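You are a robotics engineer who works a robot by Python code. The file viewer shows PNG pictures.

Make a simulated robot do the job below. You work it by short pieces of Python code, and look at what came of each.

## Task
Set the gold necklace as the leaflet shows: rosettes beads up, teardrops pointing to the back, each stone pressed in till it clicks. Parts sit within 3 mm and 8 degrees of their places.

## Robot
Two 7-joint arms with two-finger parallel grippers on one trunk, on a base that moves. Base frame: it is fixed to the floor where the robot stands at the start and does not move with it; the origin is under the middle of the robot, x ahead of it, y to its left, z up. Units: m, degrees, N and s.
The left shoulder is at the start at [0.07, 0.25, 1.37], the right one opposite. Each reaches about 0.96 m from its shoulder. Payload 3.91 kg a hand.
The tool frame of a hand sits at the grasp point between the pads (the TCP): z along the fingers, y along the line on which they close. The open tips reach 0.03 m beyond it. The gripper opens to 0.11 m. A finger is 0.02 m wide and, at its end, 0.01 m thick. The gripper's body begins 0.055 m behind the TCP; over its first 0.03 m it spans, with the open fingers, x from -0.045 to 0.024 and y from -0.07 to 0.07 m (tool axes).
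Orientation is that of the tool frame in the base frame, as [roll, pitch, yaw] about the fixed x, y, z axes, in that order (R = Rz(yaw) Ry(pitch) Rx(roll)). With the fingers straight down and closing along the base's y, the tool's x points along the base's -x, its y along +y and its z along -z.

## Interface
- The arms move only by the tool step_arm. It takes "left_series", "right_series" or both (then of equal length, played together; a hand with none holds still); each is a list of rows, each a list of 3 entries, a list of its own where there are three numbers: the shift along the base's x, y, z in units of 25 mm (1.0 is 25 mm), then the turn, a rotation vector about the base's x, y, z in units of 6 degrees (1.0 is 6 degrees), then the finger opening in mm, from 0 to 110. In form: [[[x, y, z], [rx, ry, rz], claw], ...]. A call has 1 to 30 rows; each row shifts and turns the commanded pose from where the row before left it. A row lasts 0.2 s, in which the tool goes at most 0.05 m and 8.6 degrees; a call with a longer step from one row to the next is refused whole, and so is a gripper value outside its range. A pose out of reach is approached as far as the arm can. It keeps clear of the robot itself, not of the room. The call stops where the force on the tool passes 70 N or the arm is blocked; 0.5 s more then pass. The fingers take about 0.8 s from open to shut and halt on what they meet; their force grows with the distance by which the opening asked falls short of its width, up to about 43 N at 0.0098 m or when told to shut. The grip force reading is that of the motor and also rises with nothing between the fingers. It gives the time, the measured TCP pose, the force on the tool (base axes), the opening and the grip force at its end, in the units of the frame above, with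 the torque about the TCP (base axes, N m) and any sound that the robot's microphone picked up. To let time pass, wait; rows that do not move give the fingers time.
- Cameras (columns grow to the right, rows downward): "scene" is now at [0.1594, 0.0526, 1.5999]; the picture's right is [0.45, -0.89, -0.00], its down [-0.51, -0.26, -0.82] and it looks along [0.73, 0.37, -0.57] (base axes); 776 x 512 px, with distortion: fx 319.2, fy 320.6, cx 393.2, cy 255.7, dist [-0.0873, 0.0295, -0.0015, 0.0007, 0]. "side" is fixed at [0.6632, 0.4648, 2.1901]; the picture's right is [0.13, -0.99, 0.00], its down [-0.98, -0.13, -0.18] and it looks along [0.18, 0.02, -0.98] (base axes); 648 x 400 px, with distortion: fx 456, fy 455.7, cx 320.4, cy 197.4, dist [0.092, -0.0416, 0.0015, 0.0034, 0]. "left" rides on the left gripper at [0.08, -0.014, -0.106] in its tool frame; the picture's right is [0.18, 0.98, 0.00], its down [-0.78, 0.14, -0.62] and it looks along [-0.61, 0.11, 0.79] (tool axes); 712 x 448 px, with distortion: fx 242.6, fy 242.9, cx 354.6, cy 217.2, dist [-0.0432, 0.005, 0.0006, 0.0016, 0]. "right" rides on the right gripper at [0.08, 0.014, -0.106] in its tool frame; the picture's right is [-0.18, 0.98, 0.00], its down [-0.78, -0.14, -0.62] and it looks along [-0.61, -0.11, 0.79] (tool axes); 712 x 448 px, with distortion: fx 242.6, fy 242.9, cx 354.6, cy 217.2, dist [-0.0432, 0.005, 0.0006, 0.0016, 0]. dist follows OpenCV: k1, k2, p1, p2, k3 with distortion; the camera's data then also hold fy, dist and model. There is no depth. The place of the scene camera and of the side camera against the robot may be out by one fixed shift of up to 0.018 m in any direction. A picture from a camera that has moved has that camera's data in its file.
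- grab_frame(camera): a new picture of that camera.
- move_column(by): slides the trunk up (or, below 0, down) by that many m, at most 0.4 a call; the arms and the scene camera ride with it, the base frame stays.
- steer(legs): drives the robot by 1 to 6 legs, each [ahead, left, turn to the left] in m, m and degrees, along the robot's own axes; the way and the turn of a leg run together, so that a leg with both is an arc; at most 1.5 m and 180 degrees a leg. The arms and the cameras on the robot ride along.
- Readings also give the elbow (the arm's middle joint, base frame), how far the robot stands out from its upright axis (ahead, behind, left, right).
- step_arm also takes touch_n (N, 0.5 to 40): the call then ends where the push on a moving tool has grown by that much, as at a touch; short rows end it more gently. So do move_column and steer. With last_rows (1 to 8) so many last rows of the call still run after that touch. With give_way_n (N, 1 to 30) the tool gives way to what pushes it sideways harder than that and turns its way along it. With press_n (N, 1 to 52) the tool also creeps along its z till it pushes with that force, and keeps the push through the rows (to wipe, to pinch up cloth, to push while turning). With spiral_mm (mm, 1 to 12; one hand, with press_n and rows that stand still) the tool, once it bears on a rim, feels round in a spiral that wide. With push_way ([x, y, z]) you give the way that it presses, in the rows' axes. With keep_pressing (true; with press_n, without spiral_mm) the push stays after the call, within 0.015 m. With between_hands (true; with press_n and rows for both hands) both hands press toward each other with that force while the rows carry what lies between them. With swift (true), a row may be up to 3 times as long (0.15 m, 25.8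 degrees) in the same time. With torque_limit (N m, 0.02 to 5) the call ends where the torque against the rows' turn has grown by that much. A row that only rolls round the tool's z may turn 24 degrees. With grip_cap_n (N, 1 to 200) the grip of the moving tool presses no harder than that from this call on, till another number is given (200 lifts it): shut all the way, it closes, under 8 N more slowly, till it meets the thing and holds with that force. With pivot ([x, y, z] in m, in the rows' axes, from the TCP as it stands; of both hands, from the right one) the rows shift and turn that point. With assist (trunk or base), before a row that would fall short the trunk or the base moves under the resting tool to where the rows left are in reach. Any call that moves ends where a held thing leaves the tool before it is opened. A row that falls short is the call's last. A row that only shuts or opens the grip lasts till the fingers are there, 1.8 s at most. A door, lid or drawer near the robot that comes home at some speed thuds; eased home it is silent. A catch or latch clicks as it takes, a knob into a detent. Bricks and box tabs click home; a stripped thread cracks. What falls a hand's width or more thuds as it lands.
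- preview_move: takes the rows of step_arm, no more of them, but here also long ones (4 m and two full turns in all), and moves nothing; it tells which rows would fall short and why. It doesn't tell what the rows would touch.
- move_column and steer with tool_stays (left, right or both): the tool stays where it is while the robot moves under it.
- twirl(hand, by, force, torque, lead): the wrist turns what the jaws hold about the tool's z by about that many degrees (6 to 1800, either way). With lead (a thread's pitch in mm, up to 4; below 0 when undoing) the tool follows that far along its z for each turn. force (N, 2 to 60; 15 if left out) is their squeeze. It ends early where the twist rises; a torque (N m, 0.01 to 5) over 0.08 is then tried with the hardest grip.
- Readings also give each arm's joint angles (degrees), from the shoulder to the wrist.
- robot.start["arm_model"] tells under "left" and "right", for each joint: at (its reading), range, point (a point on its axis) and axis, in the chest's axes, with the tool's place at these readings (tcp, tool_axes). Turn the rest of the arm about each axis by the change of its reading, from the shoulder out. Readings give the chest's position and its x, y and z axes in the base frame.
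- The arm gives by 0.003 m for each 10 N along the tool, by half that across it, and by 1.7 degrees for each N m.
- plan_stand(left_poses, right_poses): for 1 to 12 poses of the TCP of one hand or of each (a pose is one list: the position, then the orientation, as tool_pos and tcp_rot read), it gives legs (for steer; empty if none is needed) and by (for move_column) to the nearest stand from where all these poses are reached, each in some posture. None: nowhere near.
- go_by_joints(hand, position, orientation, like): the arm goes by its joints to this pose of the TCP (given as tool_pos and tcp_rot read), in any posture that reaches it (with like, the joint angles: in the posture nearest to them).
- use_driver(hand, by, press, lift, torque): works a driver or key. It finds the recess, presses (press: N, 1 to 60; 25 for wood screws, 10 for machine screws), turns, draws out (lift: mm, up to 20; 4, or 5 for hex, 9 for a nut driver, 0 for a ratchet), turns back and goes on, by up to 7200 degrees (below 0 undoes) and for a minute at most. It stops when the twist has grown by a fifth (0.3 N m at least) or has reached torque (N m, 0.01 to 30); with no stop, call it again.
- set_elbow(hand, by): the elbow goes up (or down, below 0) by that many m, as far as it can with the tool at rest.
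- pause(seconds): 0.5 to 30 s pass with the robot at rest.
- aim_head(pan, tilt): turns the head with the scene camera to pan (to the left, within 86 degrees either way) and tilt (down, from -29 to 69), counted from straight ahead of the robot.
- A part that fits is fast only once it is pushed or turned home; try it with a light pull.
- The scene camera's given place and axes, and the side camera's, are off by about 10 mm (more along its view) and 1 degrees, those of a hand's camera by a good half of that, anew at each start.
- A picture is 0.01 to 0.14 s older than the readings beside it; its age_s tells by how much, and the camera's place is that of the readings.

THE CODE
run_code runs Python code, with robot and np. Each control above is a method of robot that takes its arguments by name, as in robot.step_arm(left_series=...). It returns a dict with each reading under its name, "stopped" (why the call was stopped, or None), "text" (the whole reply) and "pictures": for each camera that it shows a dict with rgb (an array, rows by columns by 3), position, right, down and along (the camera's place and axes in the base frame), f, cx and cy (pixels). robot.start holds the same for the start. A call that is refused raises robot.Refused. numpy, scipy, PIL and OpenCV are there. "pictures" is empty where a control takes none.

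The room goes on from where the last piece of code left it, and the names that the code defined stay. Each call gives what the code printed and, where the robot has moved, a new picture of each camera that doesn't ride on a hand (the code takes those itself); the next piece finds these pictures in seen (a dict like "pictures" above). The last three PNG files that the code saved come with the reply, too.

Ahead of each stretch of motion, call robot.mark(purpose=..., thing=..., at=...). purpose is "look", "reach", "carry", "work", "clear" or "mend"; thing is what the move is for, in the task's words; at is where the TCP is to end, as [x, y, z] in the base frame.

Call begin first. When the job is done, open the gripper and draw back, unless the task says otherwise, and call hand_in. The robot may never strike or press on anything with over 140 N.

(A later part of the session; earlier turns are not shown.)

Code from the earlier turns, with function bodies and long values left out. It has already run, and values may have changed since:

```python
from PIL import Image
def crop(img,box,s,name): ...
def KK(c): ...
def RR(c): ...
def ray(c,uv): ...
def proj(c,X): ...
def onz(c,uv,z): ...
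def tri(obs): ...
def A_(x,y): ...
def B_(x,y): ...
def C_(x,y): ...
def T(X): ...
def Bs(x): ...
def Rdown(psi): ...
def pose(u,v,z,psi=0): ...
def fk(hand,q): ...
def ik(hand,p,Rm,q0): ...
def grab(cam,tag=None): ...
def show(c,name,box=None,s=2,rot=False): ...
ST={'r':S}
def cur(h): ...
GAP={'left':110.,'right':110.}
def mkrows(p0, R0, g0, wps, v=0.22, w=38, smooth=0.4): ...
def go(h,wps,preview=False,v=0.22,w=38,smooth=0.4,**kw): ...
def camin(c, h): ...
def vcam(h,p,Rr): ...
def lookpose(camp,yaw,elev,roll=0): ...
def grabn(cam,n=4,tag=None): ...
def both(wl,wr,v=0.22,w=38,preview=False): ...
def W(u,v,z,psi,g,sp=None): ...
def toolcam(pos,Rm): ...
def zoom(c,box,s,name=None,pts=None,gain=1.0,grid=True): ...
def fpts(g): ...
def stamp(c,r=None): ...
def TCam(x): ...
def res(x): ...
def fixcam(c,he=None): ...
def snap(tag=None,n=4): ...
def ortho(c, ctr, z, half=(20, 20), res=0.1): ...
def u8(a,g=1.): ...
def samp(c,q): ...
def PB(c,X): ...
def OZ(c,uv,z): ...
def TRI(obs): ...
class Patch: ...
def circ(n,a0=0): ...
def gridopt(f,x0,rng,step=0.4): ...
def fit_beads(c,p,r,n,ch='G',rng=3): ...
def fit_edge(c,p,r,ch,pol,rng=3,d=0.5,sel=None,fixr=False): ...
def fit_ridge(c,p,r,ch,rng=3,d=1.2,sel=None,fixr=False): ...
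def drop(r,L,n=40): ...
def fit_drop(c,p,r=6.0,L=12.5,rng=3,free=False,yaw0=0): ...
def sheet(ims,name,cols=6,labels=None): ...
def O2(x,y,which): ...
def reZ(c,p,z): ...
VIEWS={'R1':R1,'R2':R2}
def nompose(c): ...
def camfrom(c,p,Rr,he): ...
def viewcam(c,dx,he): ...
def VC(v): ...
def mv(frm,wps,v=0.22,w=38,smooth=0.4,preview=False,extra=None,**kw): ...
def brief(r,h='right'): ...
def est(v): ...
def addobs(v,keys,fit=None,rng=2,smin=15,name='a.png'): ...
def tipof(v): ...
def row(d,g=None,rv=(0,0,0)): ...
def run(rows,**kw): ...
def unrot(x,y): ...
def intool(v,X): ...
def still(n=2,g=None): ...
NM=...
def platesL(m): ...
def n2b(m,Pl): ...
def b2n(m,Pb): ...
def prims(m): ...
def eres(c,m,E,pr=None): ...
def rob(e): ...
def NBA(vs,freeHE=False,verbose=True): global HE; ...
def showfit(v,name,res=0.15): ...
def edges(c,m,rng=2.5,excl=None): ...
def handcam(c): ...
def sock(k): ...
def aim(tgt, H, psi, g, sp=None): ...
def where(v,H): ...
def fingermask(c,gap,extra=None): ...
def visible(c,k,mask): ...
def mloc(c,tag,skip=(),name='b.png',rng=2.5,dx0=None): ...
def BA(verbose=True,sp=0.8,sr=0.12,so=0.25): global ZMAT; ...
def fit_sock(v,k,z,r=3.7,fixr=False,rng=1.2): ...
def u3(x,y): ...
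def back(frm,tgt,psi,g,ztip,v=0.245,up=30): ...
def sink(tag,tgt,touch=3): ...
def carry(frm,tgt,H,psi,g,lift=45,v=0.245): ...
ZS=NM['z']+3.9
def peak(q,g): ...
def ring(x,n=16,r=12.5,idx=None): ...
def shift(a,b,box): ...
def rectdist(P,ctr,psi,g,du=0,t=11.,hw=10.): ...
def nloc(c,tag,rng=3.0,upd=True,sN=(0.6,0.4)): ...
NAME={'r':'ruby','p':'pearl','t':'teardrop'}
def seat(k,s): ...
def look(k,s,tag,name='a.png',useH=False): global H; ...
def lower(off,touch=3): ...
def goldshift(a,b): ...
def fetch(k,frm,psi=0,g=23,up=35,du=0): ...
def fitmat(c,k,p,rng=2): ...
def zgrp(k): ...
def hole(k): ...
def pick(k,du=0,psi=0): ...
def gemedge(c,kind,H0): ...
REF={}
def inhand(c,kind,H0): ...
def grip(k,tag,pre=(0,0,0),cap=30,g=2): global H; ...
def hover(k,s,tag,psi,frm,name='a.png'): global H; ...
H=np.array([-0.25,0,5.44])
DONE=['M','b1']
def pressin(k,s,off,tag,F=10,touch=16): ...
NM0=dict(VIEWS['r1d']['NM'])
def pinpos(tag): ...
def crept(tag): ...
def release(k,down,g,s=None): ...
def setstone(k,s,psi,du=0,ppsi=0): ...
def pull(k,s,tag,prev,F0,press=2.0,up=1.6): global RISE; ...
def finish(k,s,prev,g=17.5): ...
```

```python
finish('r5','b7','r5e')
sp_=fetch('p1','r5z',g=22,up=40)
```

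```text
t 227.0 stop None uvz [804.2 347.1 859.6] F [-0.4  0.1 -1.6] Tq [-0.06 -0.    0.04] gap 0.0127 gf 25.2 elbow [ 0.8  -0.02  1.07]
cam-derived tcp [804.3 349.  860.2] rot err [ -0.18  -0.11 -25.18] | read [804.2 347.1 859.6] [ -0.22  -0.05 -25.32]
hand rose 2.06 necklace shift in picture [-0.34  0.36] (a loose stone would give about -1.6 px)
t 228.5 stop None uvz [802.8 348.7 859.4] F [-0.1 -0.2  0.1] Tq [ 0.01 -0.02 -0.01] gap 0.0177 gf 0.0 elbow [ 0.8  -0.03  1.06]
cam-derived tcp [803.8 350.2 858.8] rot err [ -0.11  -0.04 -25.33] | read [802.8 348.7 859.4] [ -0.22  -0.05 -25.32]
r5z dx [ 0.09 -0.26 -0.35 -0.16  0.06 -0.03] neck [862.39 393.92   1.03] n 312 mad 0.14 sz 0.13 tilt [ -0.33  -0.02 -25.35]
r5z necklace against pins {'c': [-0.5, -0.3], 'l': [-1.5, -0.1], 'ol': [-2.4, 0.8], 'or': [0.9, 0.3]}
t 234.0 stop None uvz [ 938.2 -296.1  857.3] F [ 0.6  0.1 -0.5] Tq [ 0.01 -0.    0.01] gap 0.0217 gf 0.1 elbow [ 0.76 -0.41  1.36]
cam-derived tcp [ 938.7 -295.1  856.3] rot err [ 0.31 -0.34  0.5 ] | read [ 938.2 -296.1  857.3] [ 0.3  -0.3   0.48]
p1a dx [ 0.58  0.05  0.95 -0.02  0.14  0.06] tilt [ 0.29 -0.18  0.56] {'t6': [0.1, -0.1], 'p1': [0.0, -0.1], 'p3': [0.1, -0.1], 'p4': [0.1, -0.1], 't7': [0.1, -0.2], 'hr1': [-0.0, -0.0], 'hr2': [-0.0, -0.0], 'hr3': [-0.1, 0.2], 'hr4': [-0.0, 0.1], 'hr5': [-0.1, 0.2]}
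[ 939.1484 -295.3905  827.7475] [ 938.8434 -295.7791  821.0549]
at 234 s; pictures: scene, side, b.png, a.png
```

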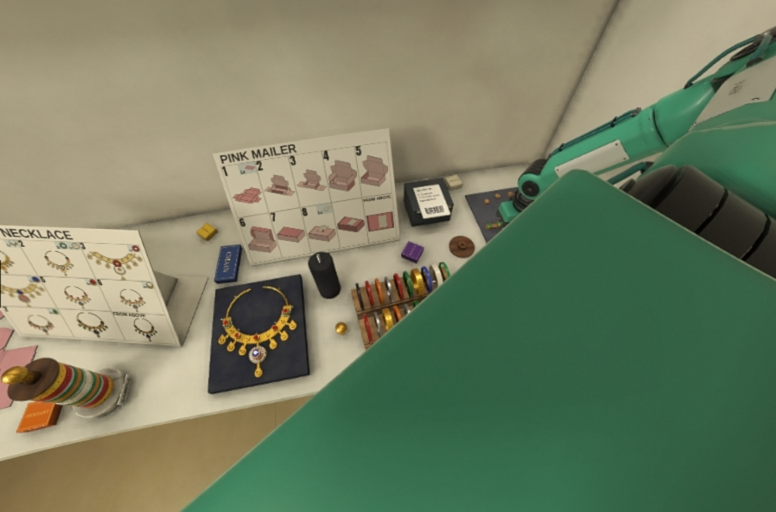

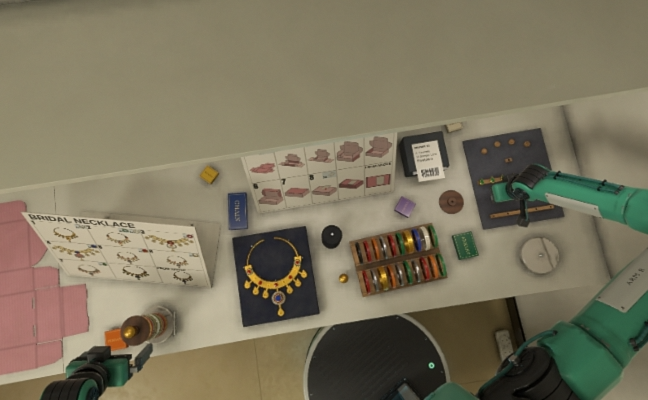

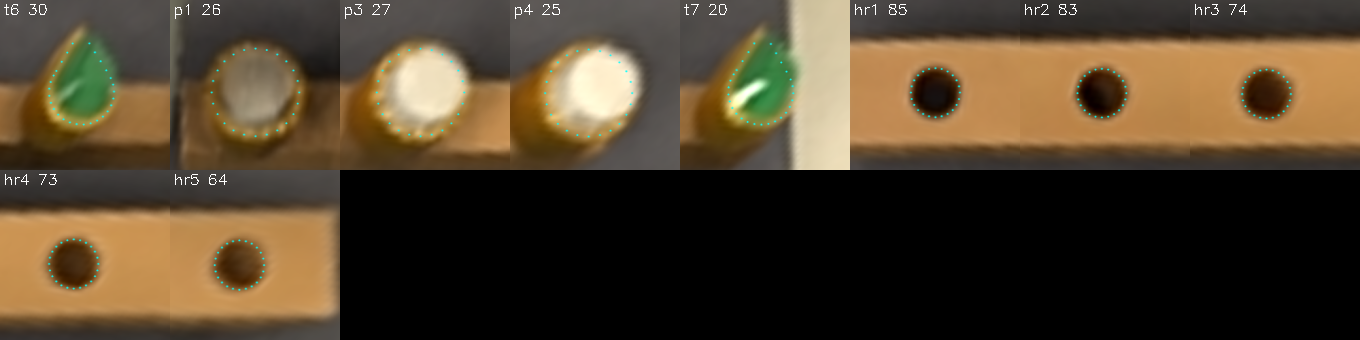

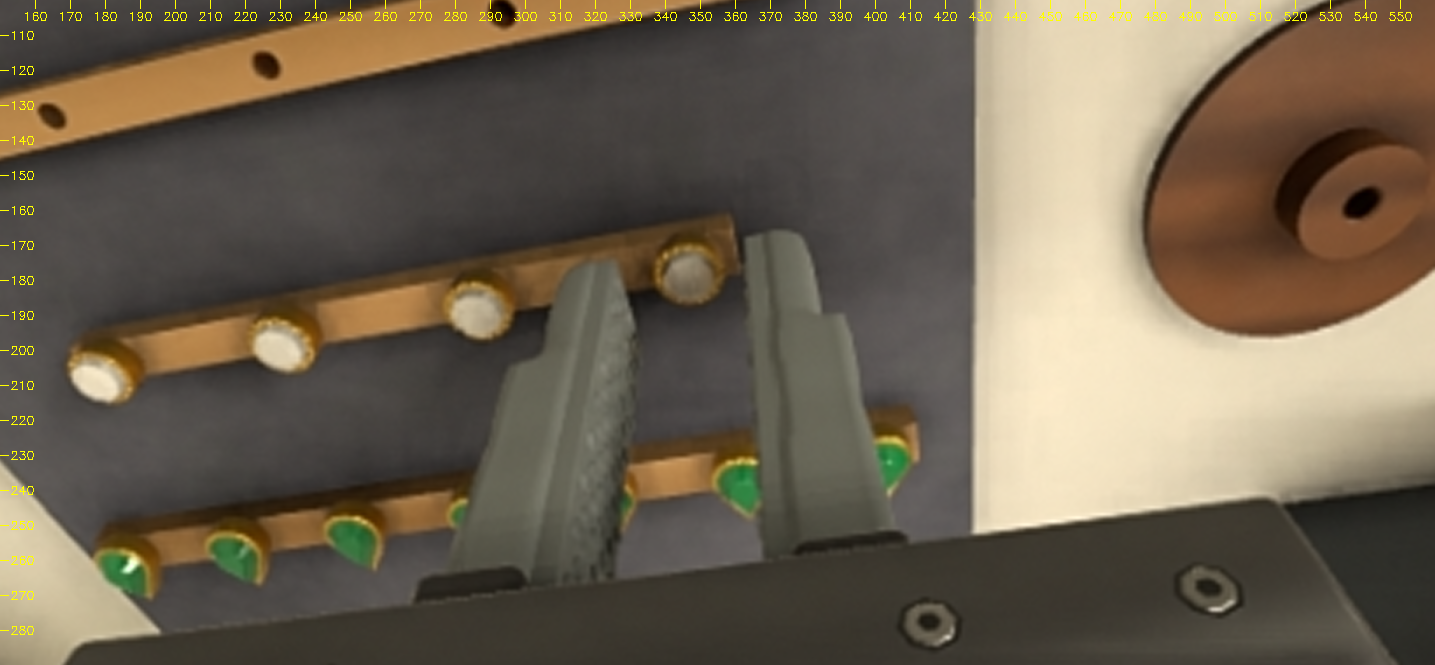

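```python
def hover(k,s,tag,psi,frm,name='a.png',use=0.5):
    global H
    st=seat(k,s); robot.mark(purpose="carry",thing=NAME[k[0]],at=list(Bs(np.r_[st[:2],st[2]-H[2]+30]/1000)))
    r=carry(est(frm),st+[0,0,8],H,psi,GAP['right']); assert r['stopped'] is None
    c=snap(tag); nloc(c,tag); o=inhand(c,k[0],H); print('H at grip',H.round(2),'seen',o['p'].round(2),round(o['s']),o.get('yaw'))
    a=zoom(c,(270,130,430,240),7,None,PB(VC(tag),np.c_[sock(s)+4.8*circ(12),np.full(12,ZS)]),1.3); a[:260,:260]=o['im']; Image.fromarray(a).save(name)
    if use: assert abs(o['p'][0]-H[0])<1.4
    H=H*(1-use)+o['p']*use; H[1]=0; off=where(tag,H)-seat(k,s); print('off',off.round(2)); return off
pick('p1'); off=hover('p1','b2','p1d',35,'p1c',use=0)
```

```text
sink [ -0.35  -0.25 -11.15]
t 235.4 stop None uvz [ 937.6 -296.8  847.4] F [-0.1  0.2 -0.4] Tq [ 0.    0.05 -0.03] gap 0.0217 gf 0.0 elbow [ 0.76 -0.4   1.35]
cam-derived tcp [ 938.8 -295.1  845.6] rot err [ 0.31 -0.23  0.48] | read [ 937.6 -296.8  847.4] [ 0.4  -0.2   0.38]
p1b dx [ 0.02  0.42  0.64 -0.06  0.09  0.07] tilt [ 0.29 -0.12  0.5 ] {'p1': [0.1, -0.1], 'p3': [0.2, -0.0], 'p4': [0.1, -0.3], 'hr1': [0.0, -0.0], 'hr2': [-0.1, -0.0], 'hr3': [-0.0, 0.1], 'hr4': [-0.1, 0.1], 'hr5': [-0.0, 0.1]}
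off at grip [-0.5   0.29  1.46]
t 236.8 stop None uvz [ 936.9 -296.4  845.7] F [-0.5 -0.4 -0.8] Tq [ 0.02 -0.02 -0.01] gap 0.0116 gf 26.7 elbow [ 0.76 -0.41  1.34]
cam-derived tcp [ 938.5 -296.3  845.6] rot err [ 0.32 -0.11  0.49] | read [ 936.9 -296.4  845.7] [0.4  0.   0.38]
p1c dx [ 0.84  0.43  0.8  -0.05  0.08  0.05] tilt [0.31 0.02 0.48] {'p3': [0.2, -0.2], 'p4': [0.2, -0.2], 'hr1': [0.0, -0.0], 'hr2': [-0.0, -0.1], 'hr3': [-0.0, 0.1], 'hr4': [-0.1, 0.1], 'hr5': [-0.1, 0.2]}
tips [ 938.53 -295.77  816.44] H [0.26 0.   4.61]
t 243.1 stop None uvz [817.7 453.4 864.8] F [ 0.2 -0.8  0.1] Tq [-0.01 -0.01 -0.01] gap 0.0116 gf 27.1 elbow [0.8  0.08 1.1 ]
cam-derived tcp [816.5 453.4 864.7] rot err [-0.09 -0.43 34.74] | read [817.7 453.4 864.8] [-0.07 -0.45 34.68]
p1d dx [-0.02  0.32  0.93 -0.   -0.02 -0.01] neck [862.4  393.74   1.23] n 304 mad 0.136 sz 0.16 tilt [-0.09 -0.46 34.7 ]
H at grip [0.26 0.   4.61] seen [0.76 0.   4.61] 32 None
off [0.38 0.56 8.42]
at 243 s; pictures: scene, side, a.png
```

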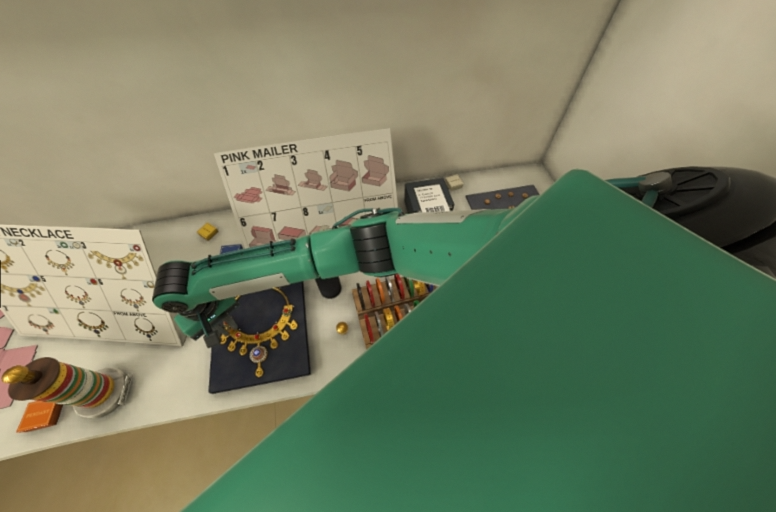

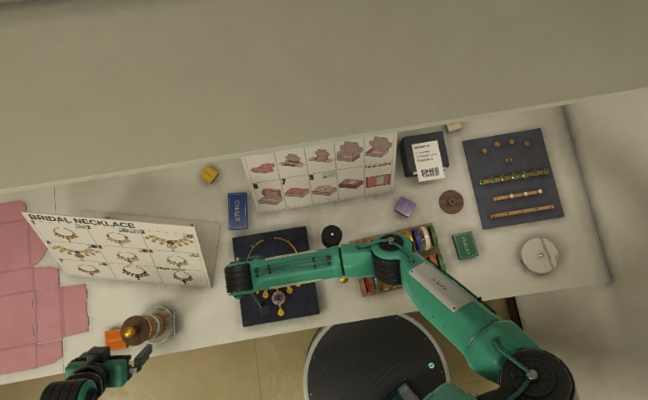

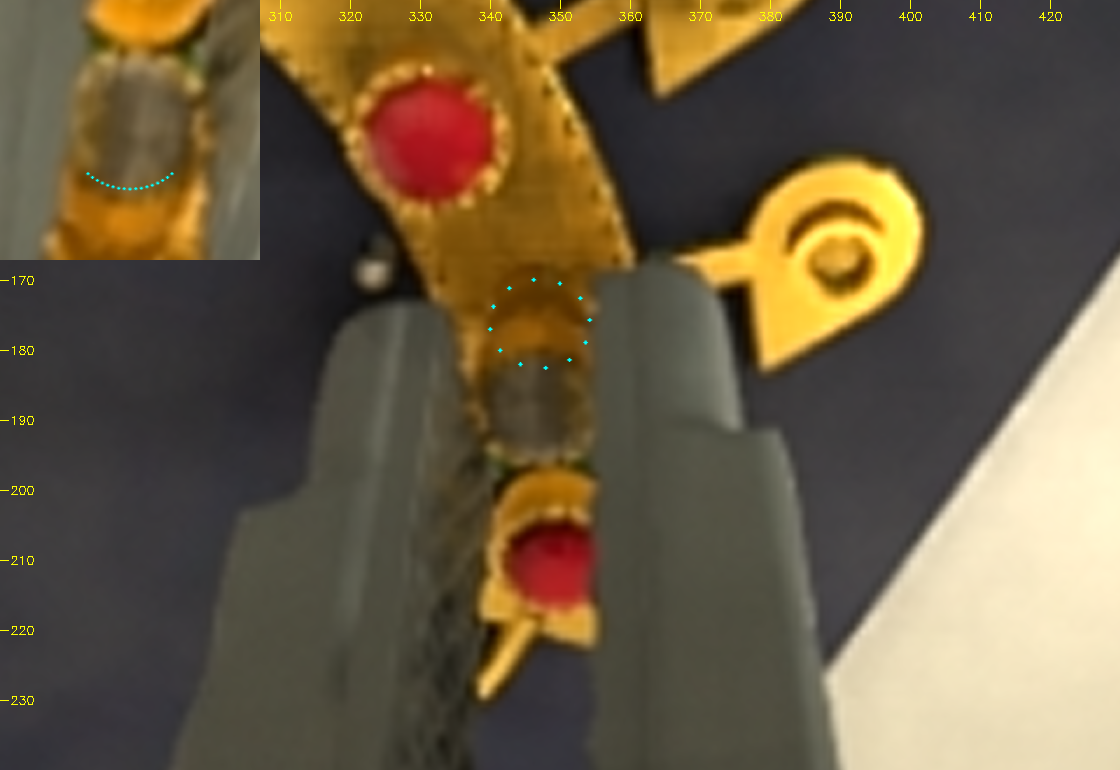

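```python
REF['p']=-0.4
r=lower(off); off=look('p1','b2','p1e')
```

```text
t 245.1 stop stopped in row 8 (right hand): the force on the tool changed by as much as was asked; the commanded pose now lies on the row's line, as far along as the tool got uvz [816.3 452.1 858.9] F [-0.1  1.6 -0.9] Tq [ 0.04 -0.    0.  ] gap 0.0116 gf 26.8 elbow [0.8  0.08 1.1 ]
   >> stopped in row 8 (right hand): the force on the tool changed by as much as was asked; the commanded pose now lies on the row's line, as far along as the tool got
cam-derived tcp [815.6 453.4 859.8] rot err [ 0.04 -0.5  34.73] | read [816.3 452.1 858.9] [-0.07 -0.45 34.68]
p1e dx [ 0.76  0.21  0.38 -0.02 -0.03  0.04] neck [861.97 393.62   1.05] n 298 mad 0.141 sz 0.15 tilt [-0.05 -0.49 34.75]
seen H [0.42 0.   4.61] 29 None off [ 0.25 -0.2   2.48]
at 245 s; pictures: scene, side, a.png
```

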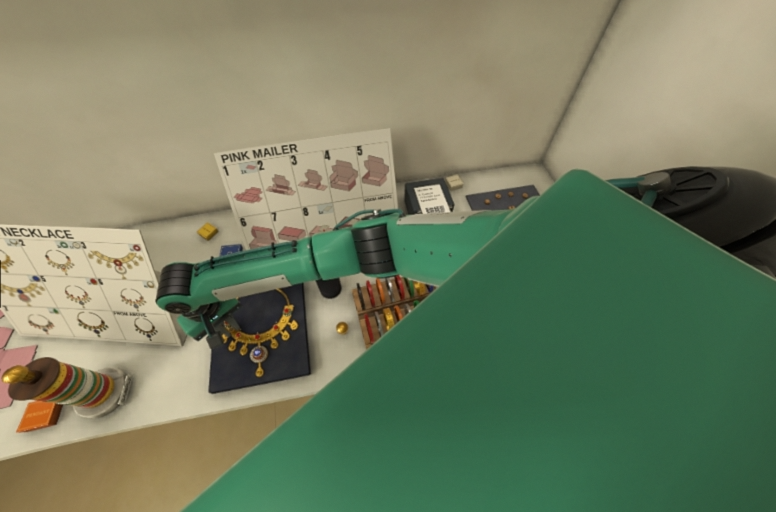

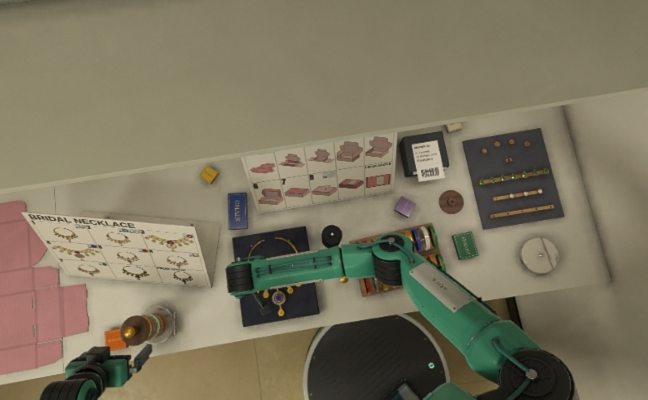

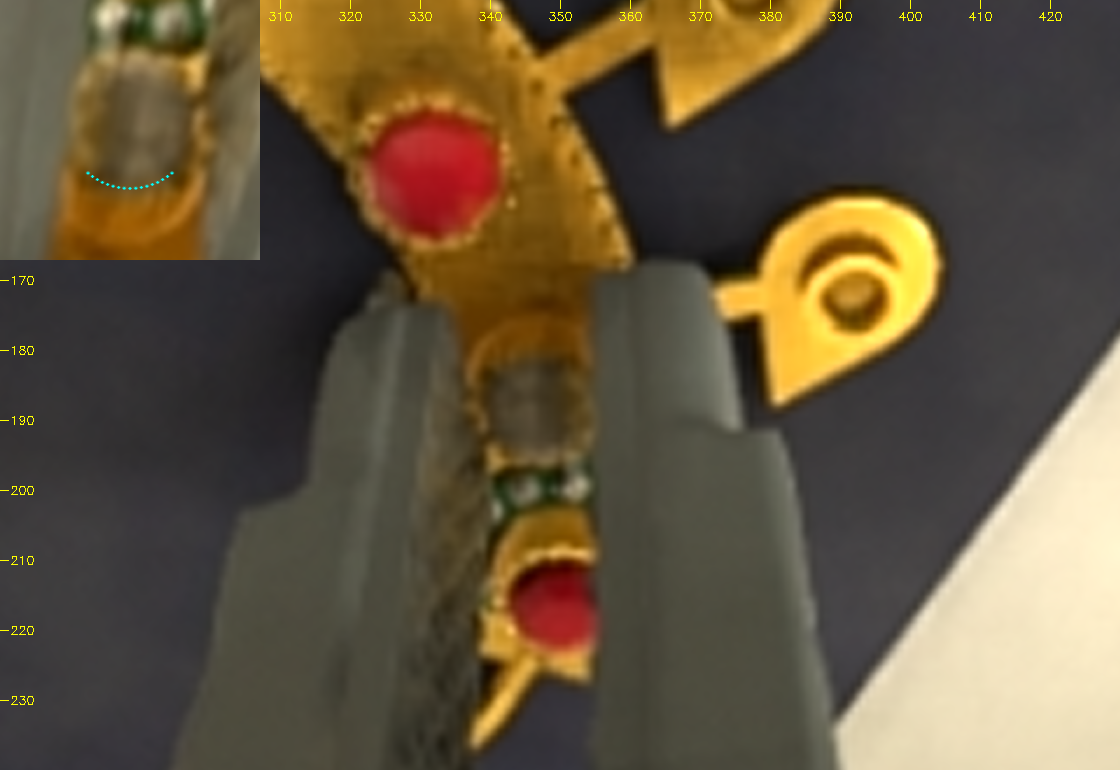

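```python
def pressin(k,s,off,tag,F=10,touch=16):
    robot.mark(purpose="work",thing=NAME[k[0]],at=list(np.array(ST['r']['right_tool_pos'])-[0,0,off[2]/1000]))
    dz=off[2]+F/2.5; n=int(np.ceil(dz/1.0)); d=-(off[:2]-[0.2,0])*0.7*(np.linalg.norm(off[:2])>0.5)
    r=run([row((d[0],d[1],-dz/n))]+[row((0,0,-dz/n))]*(n-1)+still(1),touch_n=touch); off=look(k,s,tag); return r,off
r,off=pressin('p1','b2',off,'p1g')
```

```text
t 246.8 stop None uvz [816.2 452.3 857.2] F [3.  1.1 6.4] Tq [ 0.05 -0.03 -0.01] gap 0.0116 gf 26.5 elbow [0.8  0.08 1.1 ]
   >> heard: snap
cam-derived tcp [816.1 454.2 857.3] rot err [ 0.04 -0.58 34.67] | read [816.2 452.3 857.2] [-0.04 -0.55 34.68]
p1g dx [ 0.38  0.05  0.64  0.01 -0.05  0.01] neck [861.76 393.6    1.  ] n 291 mad 0.149 sz 0.15 tilt [-0.01 -0.61 34.69]
seen H [0.62 0.   4.61] 27 None off [0.28 0.17 0.64]
at 247 s; pictures: scene, side, a.png
```

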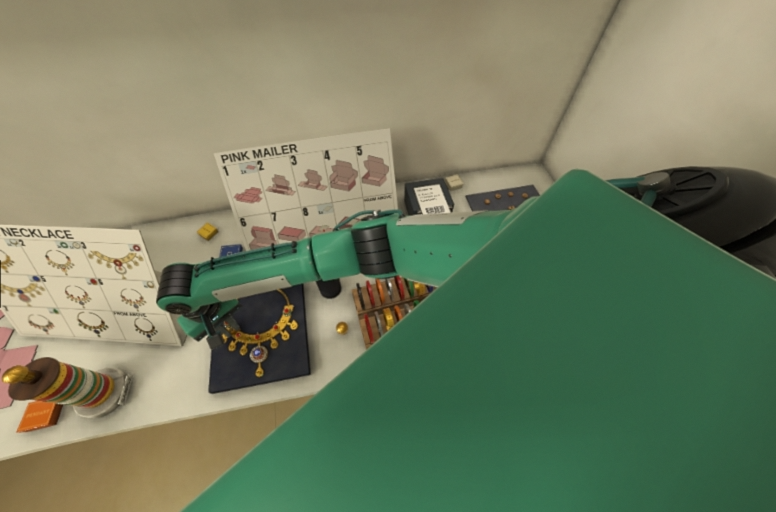

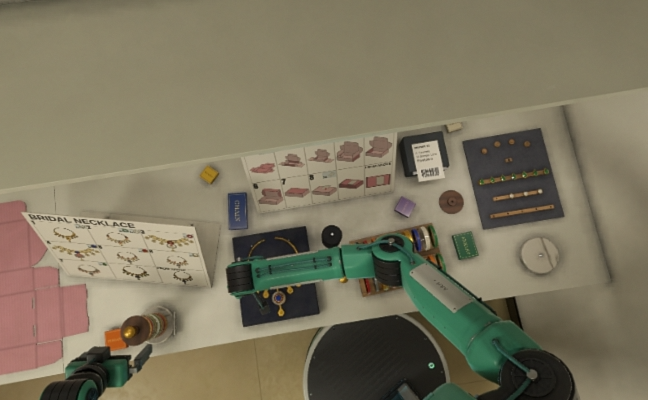

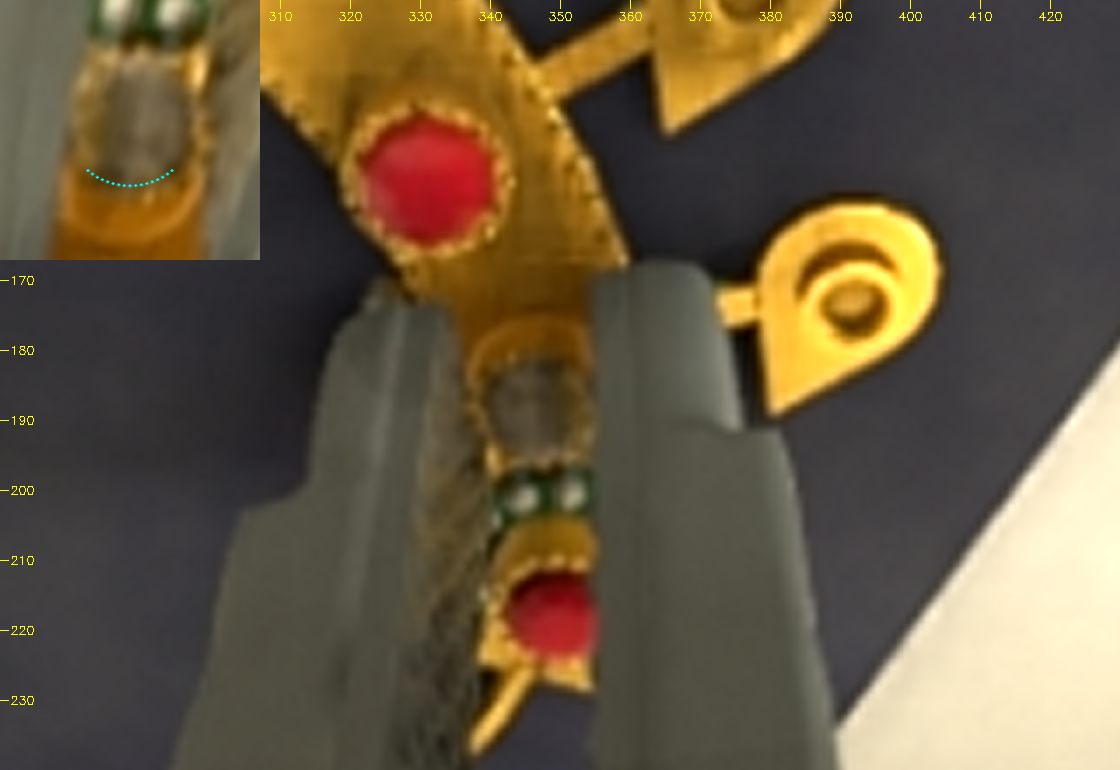

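```python
def pull(k,s,tag,prev,F0,press=2.0,up=1.6):
    robot.mark(purpose="work",thing=NAME[k[0]],at=list(ST['r']['right_tool_pos']))
    un=2.2+F0/3.8 if F0>3.5 else max(F0,0)/3
    rows=([row((0,0,-press/2))]*2+still(1) if press else [])+[row((0,0,(press+un+up)/3))]*3+still(2)
    r=run(rows); c=snap(tag); VIEWS[tag]=c
    rise=(nompose(c)[0][2]-nompose(VIEWS[prev])[0][2])*1000; sh=goldshift(prev,tag)
    print('hand rose',rise.round(2),'necklace shift in picture',sh.round(2),'(a loose stone would give about %.1f px)'%(-0.8*rise))
    global RISE; RISE=rise
    return sh
def finish(k,s,prev,g=17.5):
    F0=T(ST['r']['right_force'])[2]; press=float(np.clip((7-F0)/1.8,0,4.2)); press=press*(press>0.9)
    sh=pull(k,s,k+'f',prev,F0,press=press,up=1.5)
    assert sh[1]>-0.5 and np.linalg.norm(sh)<1.0, 'stone may be loose'
    release(k,float(np.clip((RISE+1.9)/2,1.0,2.6)),g,s); DONE.append(s)
finish('p1','b2','p1g',g=16.5)
sp_=fetch('p2','p1z',g=22,up=40)
```

```text
t 247.9 stop None uvz [815.5 453.  858.9] F [-0.1  1.4 -1.4] Tq [ 0.1  -0.   -0.01] gap 0.0116 gf 26.5 elbow [0.8  0.08 1.1 ]
cam-derived tcp [816.5 452.9 859.3] rot err [ 0.1  -0.44 34.87] | read [815.5 453.  858.9] [ 0.02 -0.42 34.68]
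hand rose 1.86 necklace shift in picture [-0.03 -0.04] (a loose stone would give about -1.5 px)
t 249.4 stop None uvz [818.4 453.1 858. ] F [-0.   0.2  0. ] Tq [0.01 0.01 0.03] gap 0.0165 gf 0.0 elbow [0.8  0.08 1.1 ]
cam-derived tcp [816.9 454.4 857.8] rot err [-0.13 -0.34 34.72] | read [818.4 453.1 858. ] [-0.13 -0.25 34.58]
p1z dx [-0.23  0.03  0.12 -0.   -0.05  0.  ] neck [862.11 393.55   0.86] n 301 mad 0.132 sz 0.14 tilt [-0.14 -0.34 34.66]
p1z necklace against pins {'c': [-0.2, -1.1], 'r': [0.8, -1.1], 'or': [0.7, -0.6]}
t 255.5 stop None uvz [ 939.1 -338.8  857.4] F [-0.6  0.1  0.1] Tq [-0.   -0.01  0.  ] gap 0.0215 gf 0.0 elbow [ 0.76 -0.41  1.37]
cam-derived tcp [ 938.9 -336.9  857.7] rot err [-0.02  0.34  0.07] | read [ 939.1 -338.8  857.4] [-0.    0.4   0.08]
p2a dx [ 0.05  0.02  1.01 -0.01  0.08  0.03] tilt [-0.02  0.45  0.11] {'t1': [0.2, -0.1], 'p2': [0.0, -0.0], 'p4': [0.1, -0.1], 't7': [0.1, -0.1], 'hr1': [-0.0, 0.0], 'hr2': [-0.0, -0.0], 'hr3': [0.0, 0.0], 'hr4': [-0.0, 0.1], 'hr5': [-0.0, 0.1], 'hp1': [-0.2, 0.0]}
[ 938.7879 -337.839   828.5694] [ 939.1514 -337.846   821.0549]
at 256 s; pictures: scene, side, b.png, a.png
```

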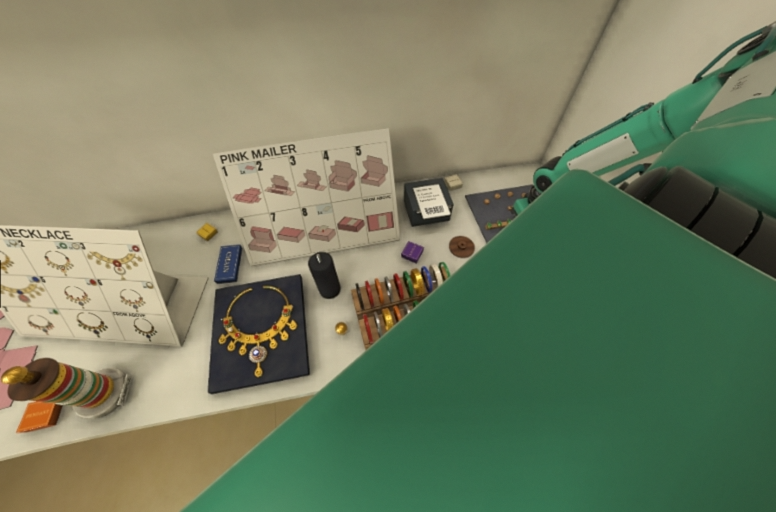

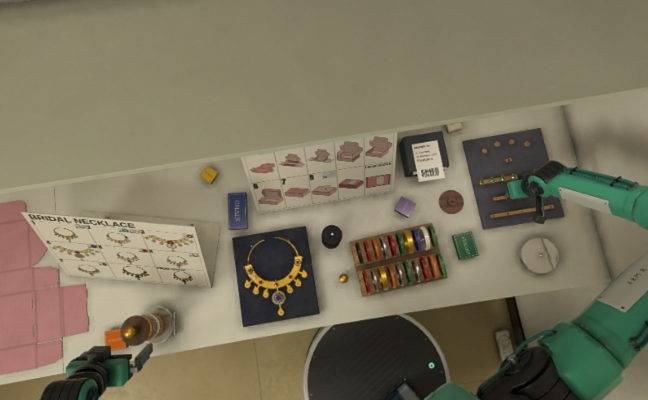

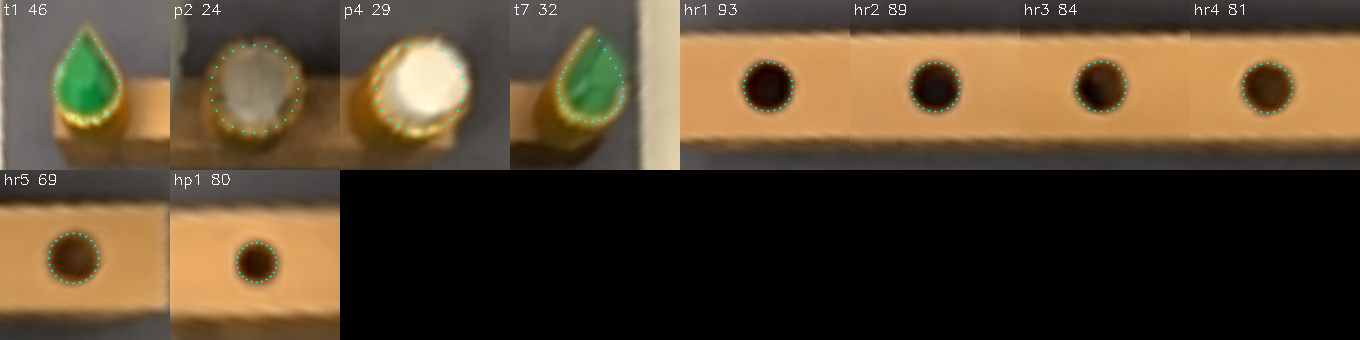

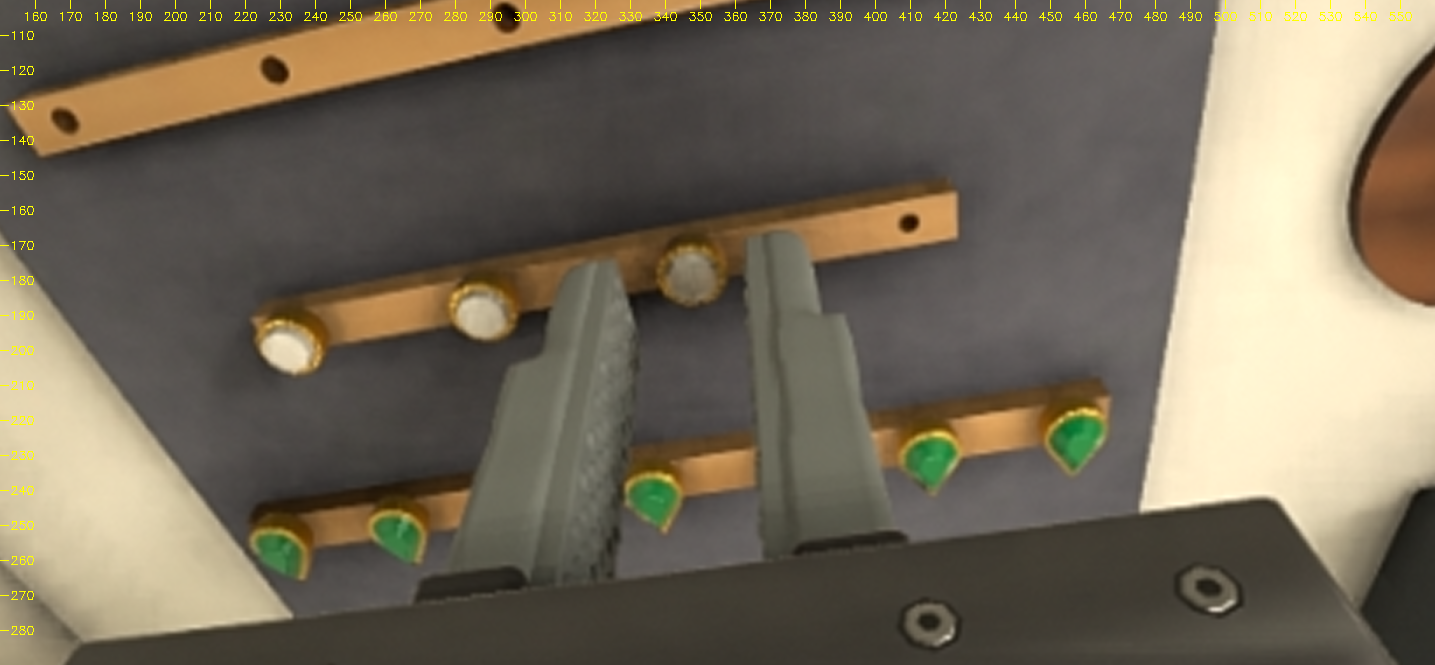

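```python
def snapped(r): return 'snap' in r['text']
def setstone(k,s,psi,du=0,ppsi=0):
    pick(k,du,ppsi)
    off=hover(k,s,k+'d',psi,k+'c',name='b.png')
    assert np.abs(off[:2]).max()<3.0 and off[2]>4.2
    r=lower(off); off=look(k,s,k+'e'); last=k+'e'
    if not snapped(r) and np.linalg.norm(off[:2])<0.7 and off[2]<3.0:
        r,off=pressin(k,s,off,k+'g'); last=k+'g'
    print('SNAP',snapped(r),last); return r,off,last
r,off,last=setstone('p2','b4',66)
```

```text
sink [  0.35   0.04 -11.97]
t 256.9 stop None uvz [ 939.5 -338.1  846.4] F [ 1.4 -0.2  0.3] Tq [-0.02 -0.03  0.03] gap 0.0215 gf 0.2 elbow [ 0.76 -0.41  1.35]
cam-derived tcp [ 938.9 -337.2  847.4] rot err [-0.07  0.35  0.1 ] | read [ 939.5 -338.1  846.4] [ 0.    0.5  -0.02]
p2b dx [ 0.34 -0.09  0.68 -0.02  0.03  0.07] tilt [-0.05  0.45  0.11] {'p2': [0.1, -0.1], 'p4': [0.1, -0.1], 'hr1': [0.0, 0.0], 'hr2': [0.0, -0.0], 'hr3': [-0.0, 0.0], 'hr4': [-0.0, 0.0], 'hr5': [-0.1, 0.1], 'hp1': [-0.3, -0.0]}
off at grip [0.17 0.04 1.9 ]
t 258.2 stop None uvz [ 938.3 -338.1  844.3] F [0.1 0.4 0.4] Tq [-0.03  0.02 -0.01] gap 0.0119 gf 26.2 elbow [ 0.76 -0.41  1.36]
cam-derived tcp [ 939.2 -338.   846.1] rot err [ 0.2  -0.02  0.15] | read [ 938.3 -338.1  844.3] [0.2  0.   0.08]
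p2c dx [ 0.62 -0.23  1.37  0.01  0.03  0.01] tilt [0.22 0.02 0.13] {'p4': [0.3, -0.3], 'hr1': [0.0, 0.0], 'hr2': [0.0, -0.0], 'hr3': [0.0, 0.0], 'hr4': [-0.0, 0.0], 'hr5': [-0.0, 0.1], 'hp1': [-0.2, -0.0]}
tips [ 939.35 -338.2   816.56] H [-0.22  0.    4.49]
t 264.3 stop None uvz [791.8 415.2 864.7] F [ 0.1  0.7 -0.2] Tq [-0.01  0.01 -0.02] gap 0.0119 gf 25.9 elbow [0.8  0.04 1.09]
cam-derived tcp [791.  417.3 864.2] rot err [ 0.    0.01 65.69] | read [791.8 415.2 864.7] [-0.06  0.09 65.68]
p2d dx [-0.31  0.66  0.35  0.07  0.06  0.02] neck [862.29 393.18   0.86] n 265 mad 0.137 sz 0.13 tilt [ 0.07  0.06 65.71]
H at grip [-0.22  0.    4.49] seen [-0.07  0.    4.49] 24 None
off [0.2  1.56 7.42]
t 266.4 stop stopped in row 8 (right hand): the force on the tool changed by as much as was asked; the commanded pose now lies on the row's line, as far along as the tool got uvz [790.6 413.7 859.5] F [-0.7  0.2  0.8] Tq [0.02 0.02 0.02] gap 0.0119 gf 26.4 elbow [0.81 0.04 1.08]
   >> stopped in row 8 (right hand): the force on the tool changed by as much as was asked; the commanded pose now lies on the row's line, as far along as the tool got
cam-derived tcp [789.  414.6 859.7] rot err [ 0.02 -0.02 65.73] | read [790.6 413.7 859.5] [-0.06  0.09 65.68]
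p2e dx [ 0.91  0.14  0.4   0.1   0.04 -0.06] neck [861.77 393.1    1.64] n 254 mad 0.15 sz 0.12 tilt [ 0.1   0.01 65.65]
seen H [-0.28  0.    4.49] 25 None off [ 0.62 -0.02  2.64]
t 268.1 stop None uvz [788.2 413.8 857.1] F [-2.7 -5.  10.9] Tq [-0.08  0.07  0.03] gap 0.0118 gf 25.9 elbow [0.8  0.04 1.08]
   >> heard: snap
cam-derived tcp [789.2 414.5 858.4] rot err [-0.09  0.29 65.79] | read [788.2 413.8 857.1] [-0.11  0.18 65.78]
p2g dx [ 0.96 -0.1  -0.25  0.1   0.03 -0.05] neck [861.24 393.16   2.29] n 238 mad 0.159 sz 0.12 tilt [ 0.    0.2  65.74]
seen H [1.02 0.   4.49] 37 None off [0.3  0.43 0.12]
SNAP True p2g
at 268 s; pictures: scene, side, b.png, a.png
```

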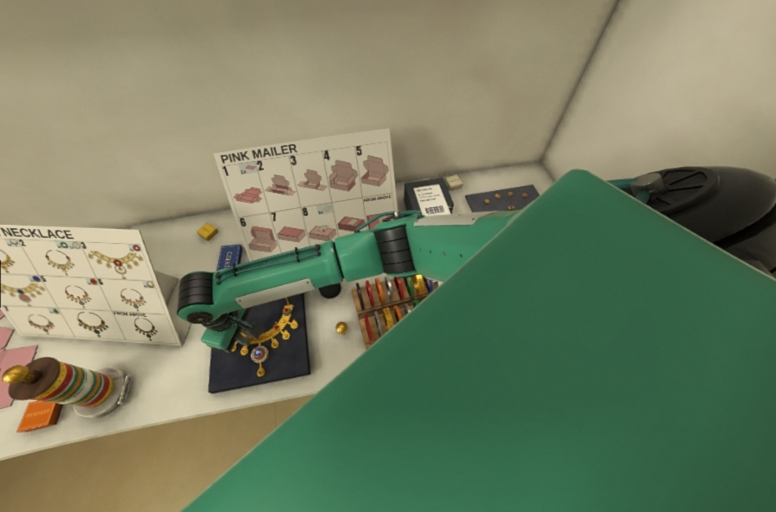

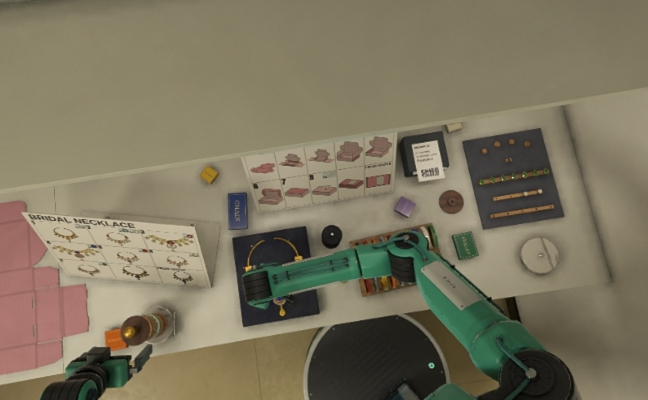

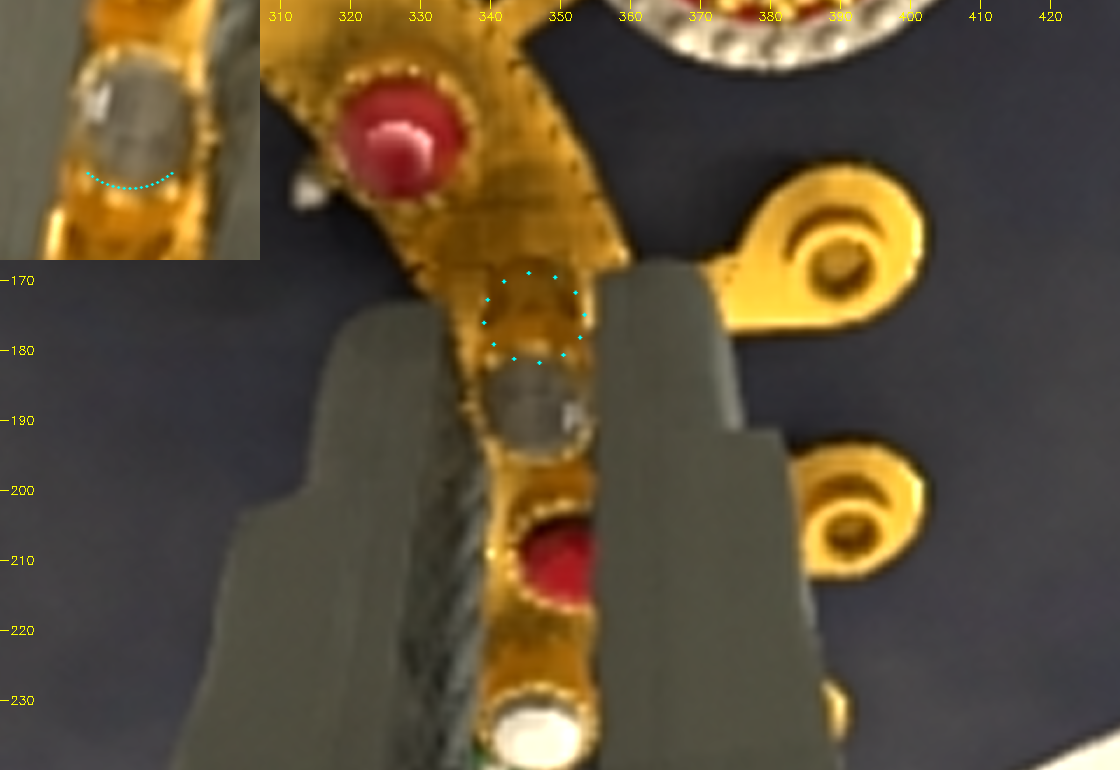

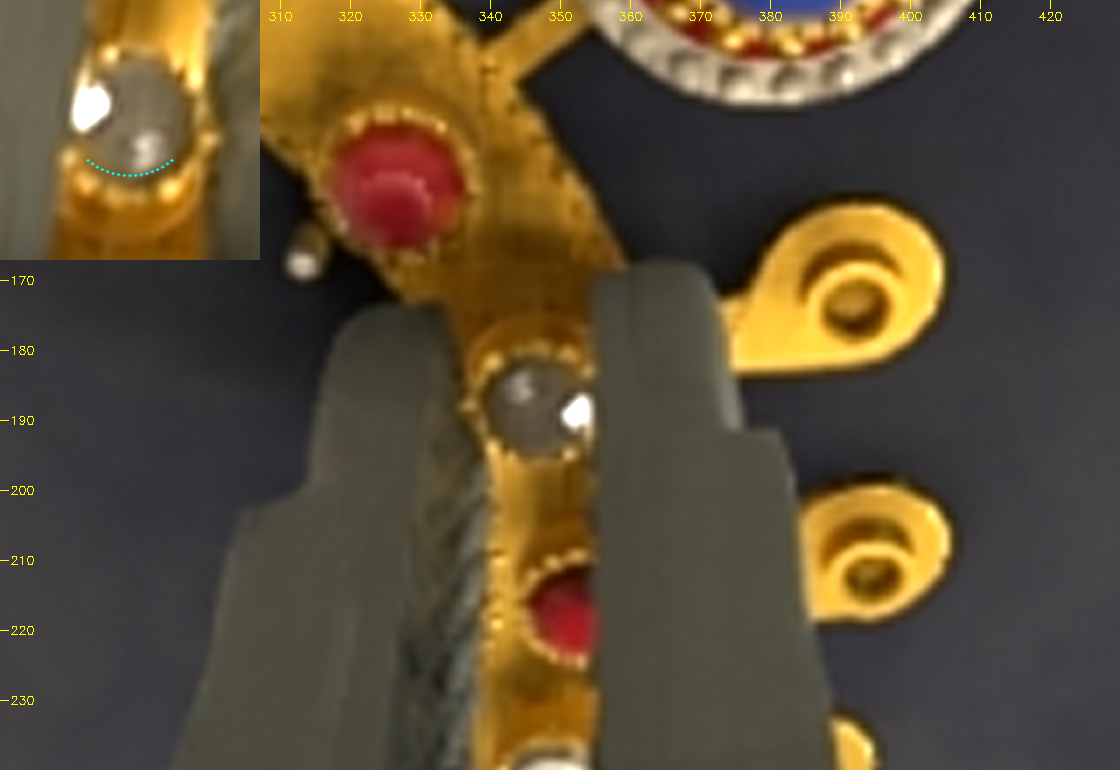

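```python
def release(k,down,g,s=None):
    d=np.zeros(2); a=0
    if s:
        d=n2b(NM0,b2n(NM,sock(s)))-sock(s); n=np.linalg.norm(d); d=d*min(0.8,1.8/n)*(n>0.8)
        a=NM0['yaw']-NM['yaw']; a=float(np.clip(a*0.8,-1.8,1.8))*(abs(a)>0.7)
    robot.mark(purpose="clear",thing=NAME[k[0]],at=list(np.array(ST['r']['right_tool_pos'])+[0,0,.03]))
    r=run([row((d[0]*.7,d[1]*.7,-down*.3),rv=(0,0,a*.7)),row((d[0]*.3,d[1]*.3,-down*.7),rv=(0,0,a*.3)),row((0,0,0))]+[row((0,0,0),g)]*3)
    c=snap(k+'z'); nloc(c,k+'z',rng=4,sN=(1.0,1.0)); crept(k+'z'); return r
finish('p2','b4',last,g=16.5)
sp_=fetch('p3','p2z',g=22,up=40)
```

```text
t 269.2 stop None uvz [790.6 414.5 858.3] F [-0.  -0.4 -2.5] Tq [ 0.07 -0.    0.01] gap 0.0118 gf 26.3 elbow [0.8  0.04 1.08]
cam-derived tcp [790.1 414.7 857.6] rot err [ 0.06  0.05 65.7 ] | read [790.6 414.5 858.3] [-0.   -0.   65.48]
hand rose 0.19 necklace shift in picture [0.08 0.06] (a loose stone would give about -0.2 px)
t 270.7 stop None uvz [791.4 417.3 859.3] F [-1.  -0.6  0.1] Tq [ 0.03  0.04 -0.02] gap 0.0165 gf 0.0 elbow [0.8  0.04 1.08]
cam-derived tcp [792.  416.7 860.7] rot err [ 0.04  0.18 63.86] | read [791.4 417.3 859.3] [-0.02  0.23 63.78]
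p2z dx [-0.56 -0.4  -0.31  0.07  0.04  0.01] neck [862.11 393.78   0.71] n 249 mad 0.138 sz 0.13 tilt [ 0.1   0.21 63.83]
p2z necklace against pins {'r': [0.5, -0.3], 'or': [0.7, -0.2]}
t 276.8 stop None uvz [ 938.6 -380.9  857. ] F [-0.8 -0.1  0.7] Tq [-0.02  0.03  0.  ] gap 0.0216 gf 0.0 elbow [ 0.75 -0.41  1.38]
cam-derived tcp [ 938.9 -381.   857.3] rot err [-0.23 -0.13  0.5 ] | read [ 938.6 -380.9  857. ] [-0.2  -0.    0.38]
p3a dx [ 0.4   0.08  0.87 -0.02  0.06  0.09] tilt [-0.23 -0.01  0.53] {'t1': [0.1, 0.1], 't5': [0.1, -0.2], 'p3': [0.0, 0.1], 't2': [0.1, 0.0], 'hr1': [0.0, 0.0], 'hr2': [0.0, -0.1], 'hr3': [0.0, 0.0], 'hr4': [0.0, -0.0], 'hr5': [-0.1, 0.1], 'hp1': [-0.2, -0.1], 'hp2': [-0.3, 0.0]}
[ 939.1654 -380.9949  828.04  ] [ 939.442  -379.7701  821.0549]
at 277 s; pictures: scene, side, b.png, a.png
```

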